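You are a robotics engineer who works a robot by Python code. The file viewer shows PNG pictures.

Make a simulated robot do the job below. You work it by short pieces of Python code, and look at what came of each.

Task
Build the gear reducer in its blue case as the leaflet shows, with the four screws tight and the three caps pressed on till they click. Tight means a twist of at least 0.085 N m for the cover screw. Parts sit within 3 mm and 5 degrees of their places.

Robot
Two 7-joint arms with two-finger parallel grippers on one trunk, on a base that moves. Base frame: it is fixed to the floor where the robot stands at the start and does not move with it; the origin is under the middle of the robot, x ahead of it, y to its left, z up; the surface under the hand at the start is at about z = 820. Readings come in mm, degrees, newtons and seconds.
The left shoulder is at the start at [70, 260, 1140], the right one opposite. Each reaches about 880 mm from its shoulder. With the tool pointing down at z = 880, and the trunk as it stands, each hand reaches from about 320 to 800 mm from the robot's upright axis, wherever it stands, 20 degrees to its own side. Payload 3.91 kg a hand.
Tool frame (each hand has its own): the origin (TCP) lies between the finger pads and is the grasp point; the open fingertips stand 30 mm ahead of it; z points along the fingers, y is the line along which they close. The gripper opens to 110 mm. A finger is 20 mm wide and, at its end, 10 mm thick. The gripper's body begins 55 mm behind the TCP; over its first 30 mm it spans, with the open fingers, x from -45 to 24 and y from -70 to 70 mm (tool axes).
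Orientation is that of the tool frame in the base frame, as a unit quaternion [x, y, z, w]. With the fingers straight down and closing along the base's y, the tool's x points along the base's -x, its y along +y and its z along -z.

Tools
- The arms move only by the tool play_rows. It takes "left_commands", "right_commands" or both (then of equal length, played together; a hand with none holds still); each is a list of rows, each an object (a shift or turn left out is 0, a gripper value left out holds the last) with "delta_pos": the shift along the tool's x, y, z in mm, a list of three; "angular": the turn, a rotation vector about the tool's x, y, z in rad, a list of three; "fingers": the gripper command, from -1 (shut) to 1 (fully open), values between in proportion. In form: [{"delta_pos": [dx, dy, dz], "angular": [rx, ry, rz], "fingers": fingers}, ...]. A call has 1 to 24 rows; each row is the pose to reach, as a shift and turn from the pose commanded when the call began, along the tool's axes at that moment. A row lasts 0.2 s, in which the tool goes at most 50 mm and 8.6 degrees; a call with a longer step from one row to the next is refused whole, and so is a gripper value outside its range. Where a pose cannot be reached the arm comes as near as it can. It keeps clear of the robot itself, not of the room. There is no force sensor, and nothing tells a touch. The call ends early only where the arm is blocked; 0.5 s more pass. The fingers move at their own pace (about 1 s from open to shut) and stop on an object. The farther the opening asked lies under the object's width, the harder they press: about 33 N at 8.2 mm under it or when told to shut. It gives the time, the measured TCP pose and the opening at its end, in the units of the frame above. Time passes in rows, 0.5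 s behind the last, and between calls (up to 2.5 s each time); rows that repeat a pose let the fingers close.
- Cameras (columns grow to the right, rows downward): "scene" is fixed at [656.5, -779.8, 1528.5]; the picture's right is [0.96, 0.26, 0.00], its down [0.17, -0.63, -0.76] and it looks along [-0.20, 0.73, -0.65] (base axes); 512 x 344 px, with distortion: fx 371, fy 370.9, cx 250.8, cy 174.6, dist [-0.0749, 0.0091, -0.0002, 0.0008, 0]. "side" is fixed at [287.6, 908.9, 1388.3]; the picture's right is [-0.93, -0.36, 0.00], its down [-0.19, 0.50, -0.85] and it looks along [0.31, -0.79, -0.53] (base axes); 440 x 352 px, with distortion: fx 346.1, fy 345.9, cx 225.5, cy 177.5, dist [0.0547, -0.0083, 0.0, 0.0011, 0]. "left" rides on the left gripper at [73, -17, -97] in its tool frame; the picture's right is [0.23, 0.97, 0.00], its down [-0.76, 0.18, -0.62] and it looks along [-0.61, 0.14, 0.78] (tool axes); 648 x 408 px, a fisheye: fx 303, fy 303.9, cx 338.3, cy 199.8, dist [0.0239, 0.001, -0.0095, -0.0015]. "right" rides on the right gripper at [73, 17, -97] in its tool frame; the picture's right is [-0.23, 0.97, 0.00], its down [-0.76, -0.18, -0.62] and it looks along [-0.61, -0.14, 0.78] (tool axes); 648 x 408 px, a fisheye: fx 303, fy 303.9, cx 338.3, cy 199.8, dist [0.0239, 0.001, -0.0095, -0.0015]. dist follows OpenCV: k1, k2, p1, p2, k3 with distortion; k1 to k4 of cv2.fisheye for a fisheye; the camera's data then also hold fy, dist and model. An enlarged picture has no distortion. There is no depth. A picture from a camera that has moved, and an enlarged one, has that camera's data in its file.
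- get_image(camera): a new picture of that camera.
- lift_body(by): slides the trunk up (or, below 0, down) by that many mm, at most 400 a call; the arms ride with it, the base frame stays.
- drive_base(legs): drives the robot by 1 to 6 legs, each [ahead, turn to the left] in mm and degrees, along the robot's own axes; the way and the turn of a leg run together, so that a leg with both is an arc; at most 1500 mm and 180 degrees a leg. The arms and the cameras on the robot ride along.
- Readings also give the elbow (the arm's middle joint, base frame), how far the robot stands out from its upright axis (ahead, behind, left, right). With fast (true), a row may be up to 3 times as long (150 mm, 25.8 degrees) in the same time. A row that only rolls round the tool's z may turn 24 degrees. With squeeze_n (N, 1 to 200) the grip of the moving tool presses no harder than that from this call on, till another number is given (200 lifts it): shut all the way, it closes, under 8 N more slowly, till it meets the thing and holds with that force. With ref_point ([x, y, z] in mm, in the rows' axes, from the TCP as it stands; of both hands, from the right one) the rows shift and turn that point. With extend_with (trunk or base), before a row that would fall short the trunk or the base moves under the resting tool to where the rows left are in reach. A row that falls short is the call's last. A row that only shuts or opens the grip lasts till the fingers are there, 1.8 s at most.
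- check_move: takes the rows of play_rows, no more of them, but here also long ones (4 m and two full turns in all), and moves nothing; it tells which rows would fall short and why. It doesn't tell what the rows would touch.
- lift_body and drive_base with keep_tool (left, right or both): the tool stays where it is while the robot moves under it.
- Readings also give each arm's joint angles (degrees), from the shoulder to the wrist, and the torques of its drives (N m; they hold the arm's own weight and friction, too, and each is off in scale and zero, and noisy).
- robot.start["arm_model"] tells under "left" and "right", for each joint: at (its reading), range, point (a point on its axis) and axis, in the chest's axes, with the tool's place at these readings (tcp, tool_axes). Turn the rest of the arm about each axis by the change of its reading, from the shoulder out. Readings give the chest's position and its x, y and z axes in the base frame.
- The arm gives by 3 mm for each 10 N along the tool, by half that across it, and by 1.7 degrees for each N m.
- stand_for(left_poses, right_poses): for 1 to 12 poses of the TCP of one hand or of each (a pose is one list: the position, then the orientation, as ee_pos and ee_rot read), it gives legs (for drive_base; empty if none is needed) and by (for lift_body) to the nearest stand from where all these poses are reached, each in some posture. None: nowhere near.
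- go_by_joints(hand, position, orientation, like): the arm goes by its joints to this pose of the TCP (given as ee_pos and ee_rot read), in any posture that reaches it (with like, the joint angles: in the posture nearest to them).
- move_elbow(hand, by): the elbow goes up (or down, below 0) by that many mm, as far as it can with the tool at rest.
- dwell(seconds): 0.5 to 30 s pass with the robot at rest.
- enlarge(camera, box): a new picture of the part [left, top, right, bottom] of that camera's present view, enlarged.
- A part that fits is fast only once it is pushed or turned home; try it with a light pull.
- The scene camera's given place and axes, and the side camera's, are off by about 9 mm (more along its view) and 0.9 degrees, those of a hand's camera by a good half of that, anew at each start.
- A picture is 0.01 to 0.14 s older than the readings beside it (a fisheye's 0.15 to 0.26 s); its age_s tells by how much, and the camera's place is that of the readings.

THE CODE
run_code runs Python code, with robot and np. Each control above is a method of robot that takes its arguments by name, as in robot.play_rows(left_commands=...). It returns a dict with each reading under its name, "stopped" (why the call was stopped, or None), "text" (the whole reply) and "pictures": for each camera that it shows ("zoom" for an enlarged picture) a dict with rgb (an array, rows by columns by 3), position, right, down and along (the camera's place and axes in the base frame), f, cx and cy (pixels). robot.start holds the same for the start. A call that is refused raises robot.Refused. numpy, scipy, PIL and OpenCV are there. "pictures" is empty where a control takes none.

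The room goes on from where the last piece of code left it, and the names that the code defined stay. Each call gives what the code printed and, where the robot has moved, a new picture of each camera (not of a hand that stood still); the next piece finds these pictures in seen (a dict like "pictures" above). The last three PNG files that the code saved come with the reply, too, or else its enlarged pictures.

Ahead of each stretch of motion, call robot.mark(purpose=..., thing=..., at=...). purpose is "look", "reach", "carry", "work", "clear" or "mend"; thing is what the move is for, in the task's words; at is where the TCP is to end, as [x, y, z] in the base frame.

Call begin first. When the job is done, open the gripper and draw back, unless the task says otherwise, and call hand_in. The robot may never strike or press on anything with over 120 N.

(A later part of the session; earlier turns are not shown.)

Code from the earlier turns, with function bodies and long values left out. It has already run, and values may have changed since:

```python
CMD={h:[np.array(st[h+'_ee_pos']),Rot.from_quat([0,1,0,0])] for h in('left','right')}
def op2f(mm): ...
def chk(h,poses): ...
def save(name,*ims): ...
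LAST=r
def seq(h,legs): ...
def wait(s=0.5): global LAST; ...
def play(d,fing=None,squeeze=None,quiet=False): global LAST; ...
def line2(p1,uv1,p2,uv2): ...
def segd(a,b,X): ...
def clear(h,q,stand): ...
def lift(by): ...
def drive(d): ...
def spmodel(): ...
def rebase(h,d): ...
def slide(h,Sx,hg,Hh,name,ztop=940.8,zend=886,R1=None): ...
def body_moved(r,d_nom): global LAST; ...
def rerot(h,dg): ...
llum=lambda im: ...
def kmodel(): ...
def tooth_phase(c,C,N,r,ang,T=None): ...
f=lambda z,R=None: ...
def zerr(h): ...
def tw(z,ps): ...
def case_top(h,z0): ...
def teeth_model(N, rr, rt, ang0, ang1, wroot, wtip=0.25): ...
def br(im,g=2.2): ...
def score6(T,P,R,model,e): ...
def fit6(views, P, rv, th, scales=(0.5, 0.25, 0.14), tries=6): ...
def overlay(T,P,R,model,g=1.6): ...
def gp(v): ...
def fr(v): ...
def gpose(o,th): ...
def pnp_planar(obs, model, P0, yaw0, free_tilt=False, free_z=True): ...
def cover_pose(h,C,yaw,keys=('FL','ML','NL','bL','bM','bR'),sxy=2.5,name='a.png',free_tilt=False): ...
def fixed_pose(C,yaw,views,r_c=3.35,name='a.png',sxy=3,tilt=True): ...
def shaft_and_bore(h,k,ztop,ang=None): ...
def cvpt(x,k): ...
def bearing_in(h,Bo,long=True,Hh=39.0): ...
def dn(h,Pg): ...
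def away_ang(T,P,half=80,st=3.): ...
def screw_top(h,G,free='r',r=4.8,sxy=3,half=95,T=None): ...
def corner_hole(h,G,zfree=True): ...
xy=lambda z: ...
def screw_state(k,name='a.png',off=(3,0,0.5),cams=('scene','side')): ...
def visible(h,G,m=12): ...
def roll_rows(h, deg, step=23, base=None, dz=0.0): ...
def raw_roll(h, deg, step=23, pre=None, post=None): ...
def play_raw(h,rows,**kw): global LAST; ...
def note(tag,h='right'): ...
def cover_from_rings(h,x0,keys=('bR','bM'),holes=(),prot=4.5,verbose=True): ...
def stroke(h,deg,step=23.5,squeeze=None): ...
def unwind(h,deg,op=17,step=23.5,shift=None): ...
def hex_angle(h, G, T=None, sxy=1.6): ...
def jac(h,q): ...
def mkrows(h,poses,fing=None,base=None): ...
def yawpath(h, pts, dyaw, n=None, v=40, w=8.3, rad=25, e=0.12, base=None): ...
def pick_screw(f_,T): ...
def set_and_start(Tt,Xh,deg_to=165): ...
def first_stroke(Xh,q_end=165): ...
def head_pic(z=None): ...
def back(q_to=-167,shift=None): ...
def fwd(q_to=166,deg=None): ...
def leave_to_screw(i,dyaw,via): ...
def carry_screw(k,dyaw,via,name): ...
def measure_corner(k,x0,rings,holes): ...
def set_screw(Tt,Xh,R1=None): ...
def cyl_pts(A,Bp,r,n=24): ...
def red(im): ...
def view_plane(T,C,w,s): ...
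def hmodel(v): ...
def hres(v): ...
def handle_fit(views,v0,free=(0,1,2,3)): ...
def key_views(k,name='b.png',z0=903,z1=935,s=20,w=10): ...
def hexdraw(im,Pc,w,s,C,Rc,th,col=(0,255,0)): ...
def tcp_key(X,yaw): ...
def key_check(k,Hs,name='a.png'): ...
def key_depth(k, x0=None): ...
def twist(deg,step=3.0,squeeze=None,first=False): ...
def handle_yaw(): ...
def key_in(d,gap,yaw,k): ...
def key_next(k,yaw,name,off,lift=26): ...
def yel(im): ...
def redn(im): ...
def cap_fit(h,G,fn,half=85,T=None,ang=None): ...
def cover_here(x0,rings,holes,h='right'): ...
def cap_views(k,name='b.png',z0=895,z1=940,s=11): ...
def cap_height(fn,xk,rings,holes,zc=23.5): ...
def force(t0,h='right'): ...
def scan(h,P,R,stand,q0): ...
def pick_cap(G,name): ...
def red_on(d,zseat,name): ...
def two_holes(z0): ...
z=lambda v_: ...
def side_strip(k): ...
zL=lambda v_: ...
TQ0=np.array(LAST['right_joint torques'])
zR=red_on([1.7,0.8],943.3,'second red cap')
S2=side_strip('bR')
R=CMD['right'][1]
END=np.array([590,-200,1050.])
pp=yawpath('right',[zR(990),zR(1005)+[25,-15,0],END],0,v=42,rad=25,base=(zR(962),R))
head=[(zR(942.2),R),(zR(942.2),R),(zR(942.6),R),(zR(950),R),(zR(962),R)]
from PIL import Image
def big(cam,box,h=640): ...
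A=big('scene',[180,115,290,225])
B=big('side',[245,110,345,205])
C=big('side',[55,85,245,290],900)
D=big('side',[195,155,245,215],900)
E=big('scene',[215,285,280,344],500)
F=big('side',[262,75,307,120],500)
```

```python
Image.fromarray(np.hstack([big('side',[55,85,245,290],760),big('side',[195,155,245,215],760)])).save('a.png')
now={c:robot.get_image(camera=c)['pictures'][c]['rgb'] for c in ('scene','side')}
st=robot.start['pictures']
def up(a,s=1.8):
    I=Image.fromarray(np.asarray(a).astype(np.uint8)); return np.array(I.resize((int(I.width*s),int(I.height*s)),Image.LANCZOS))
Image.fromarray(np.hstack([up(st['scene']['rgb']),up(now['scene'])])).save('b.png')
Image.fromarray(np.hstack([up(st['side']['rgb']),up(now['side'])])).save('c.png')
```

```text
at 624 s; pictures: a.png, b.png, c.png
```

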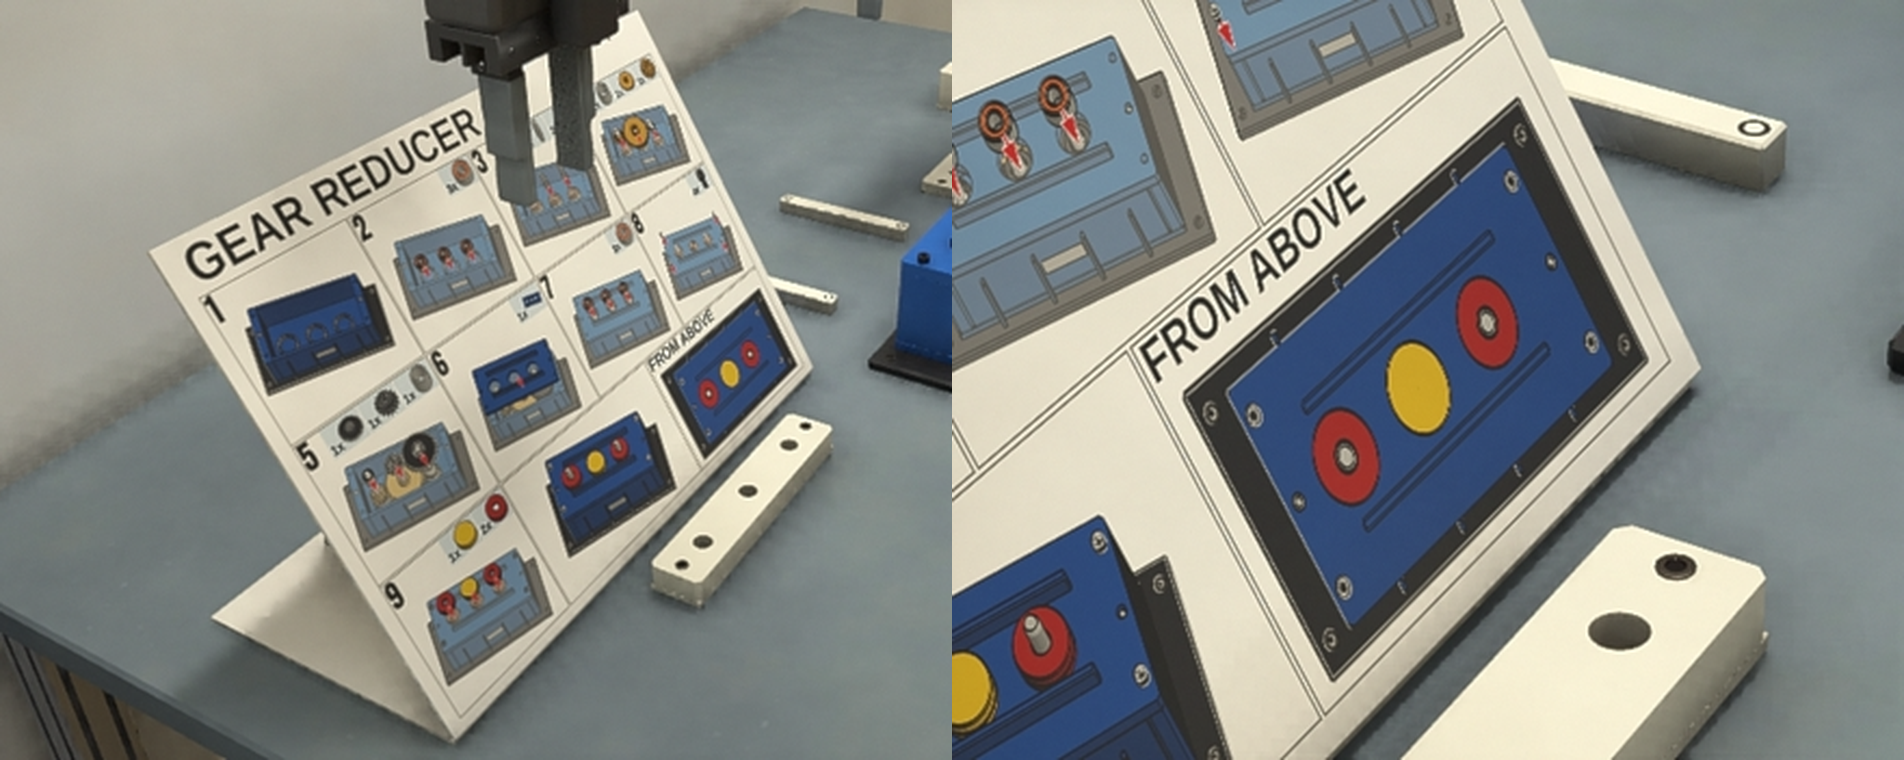

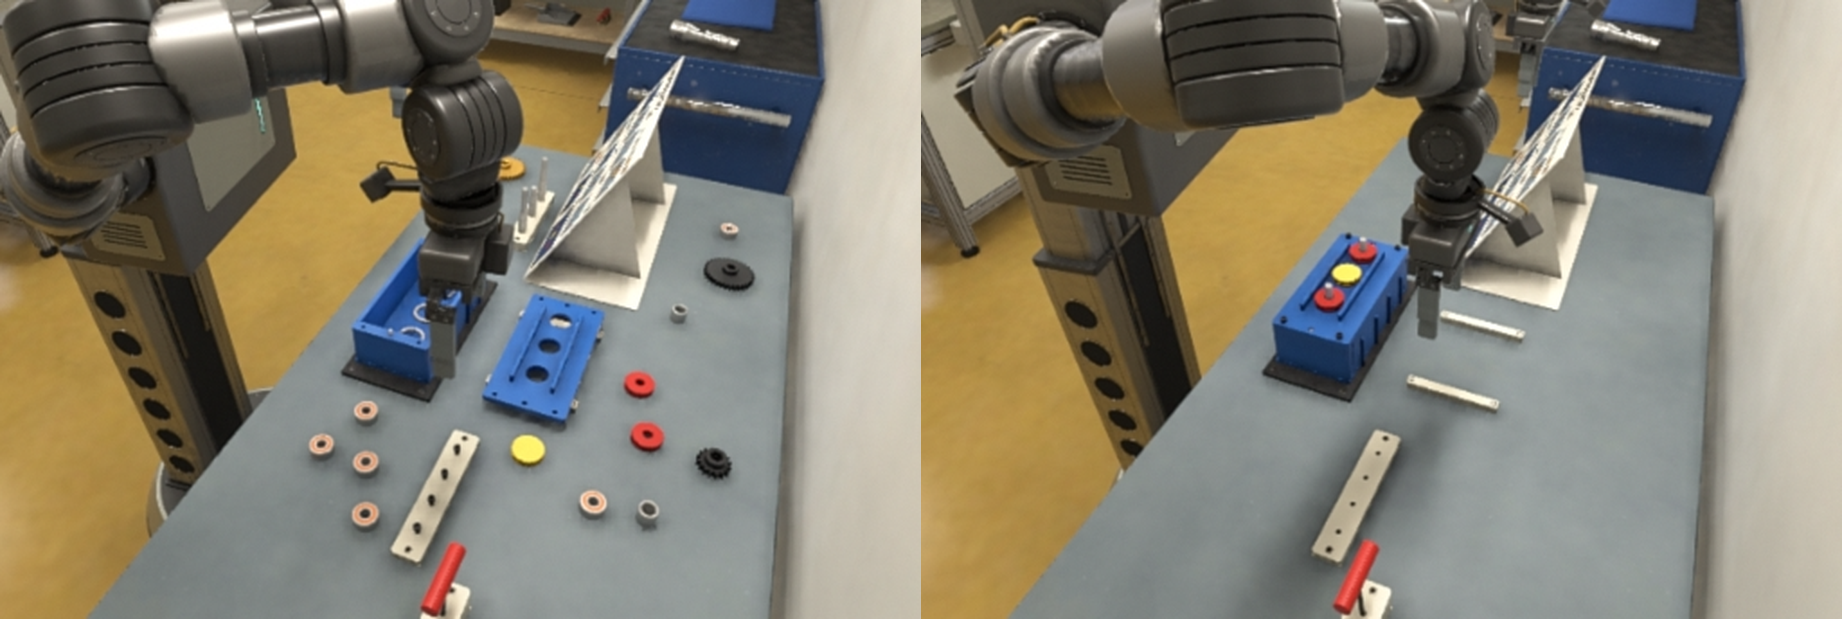

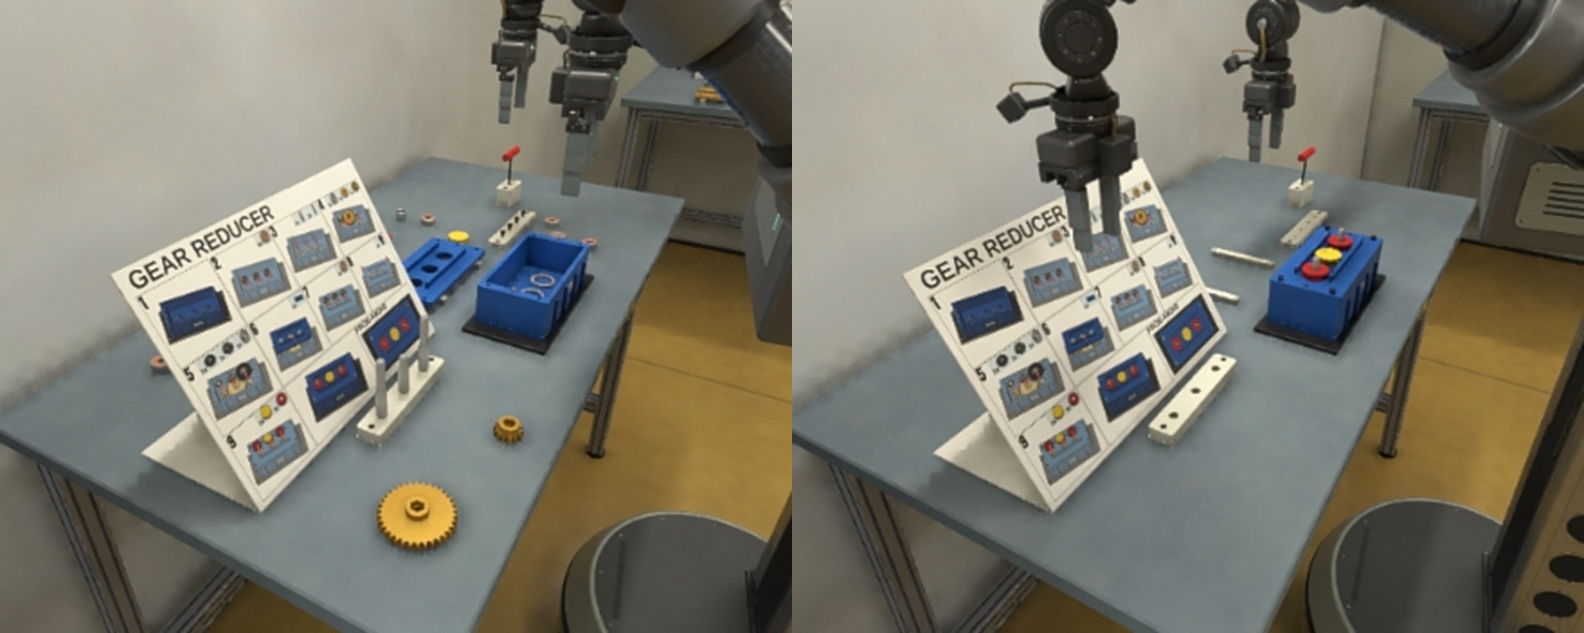

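Request:
hand_in()

```text
Handed in.
```

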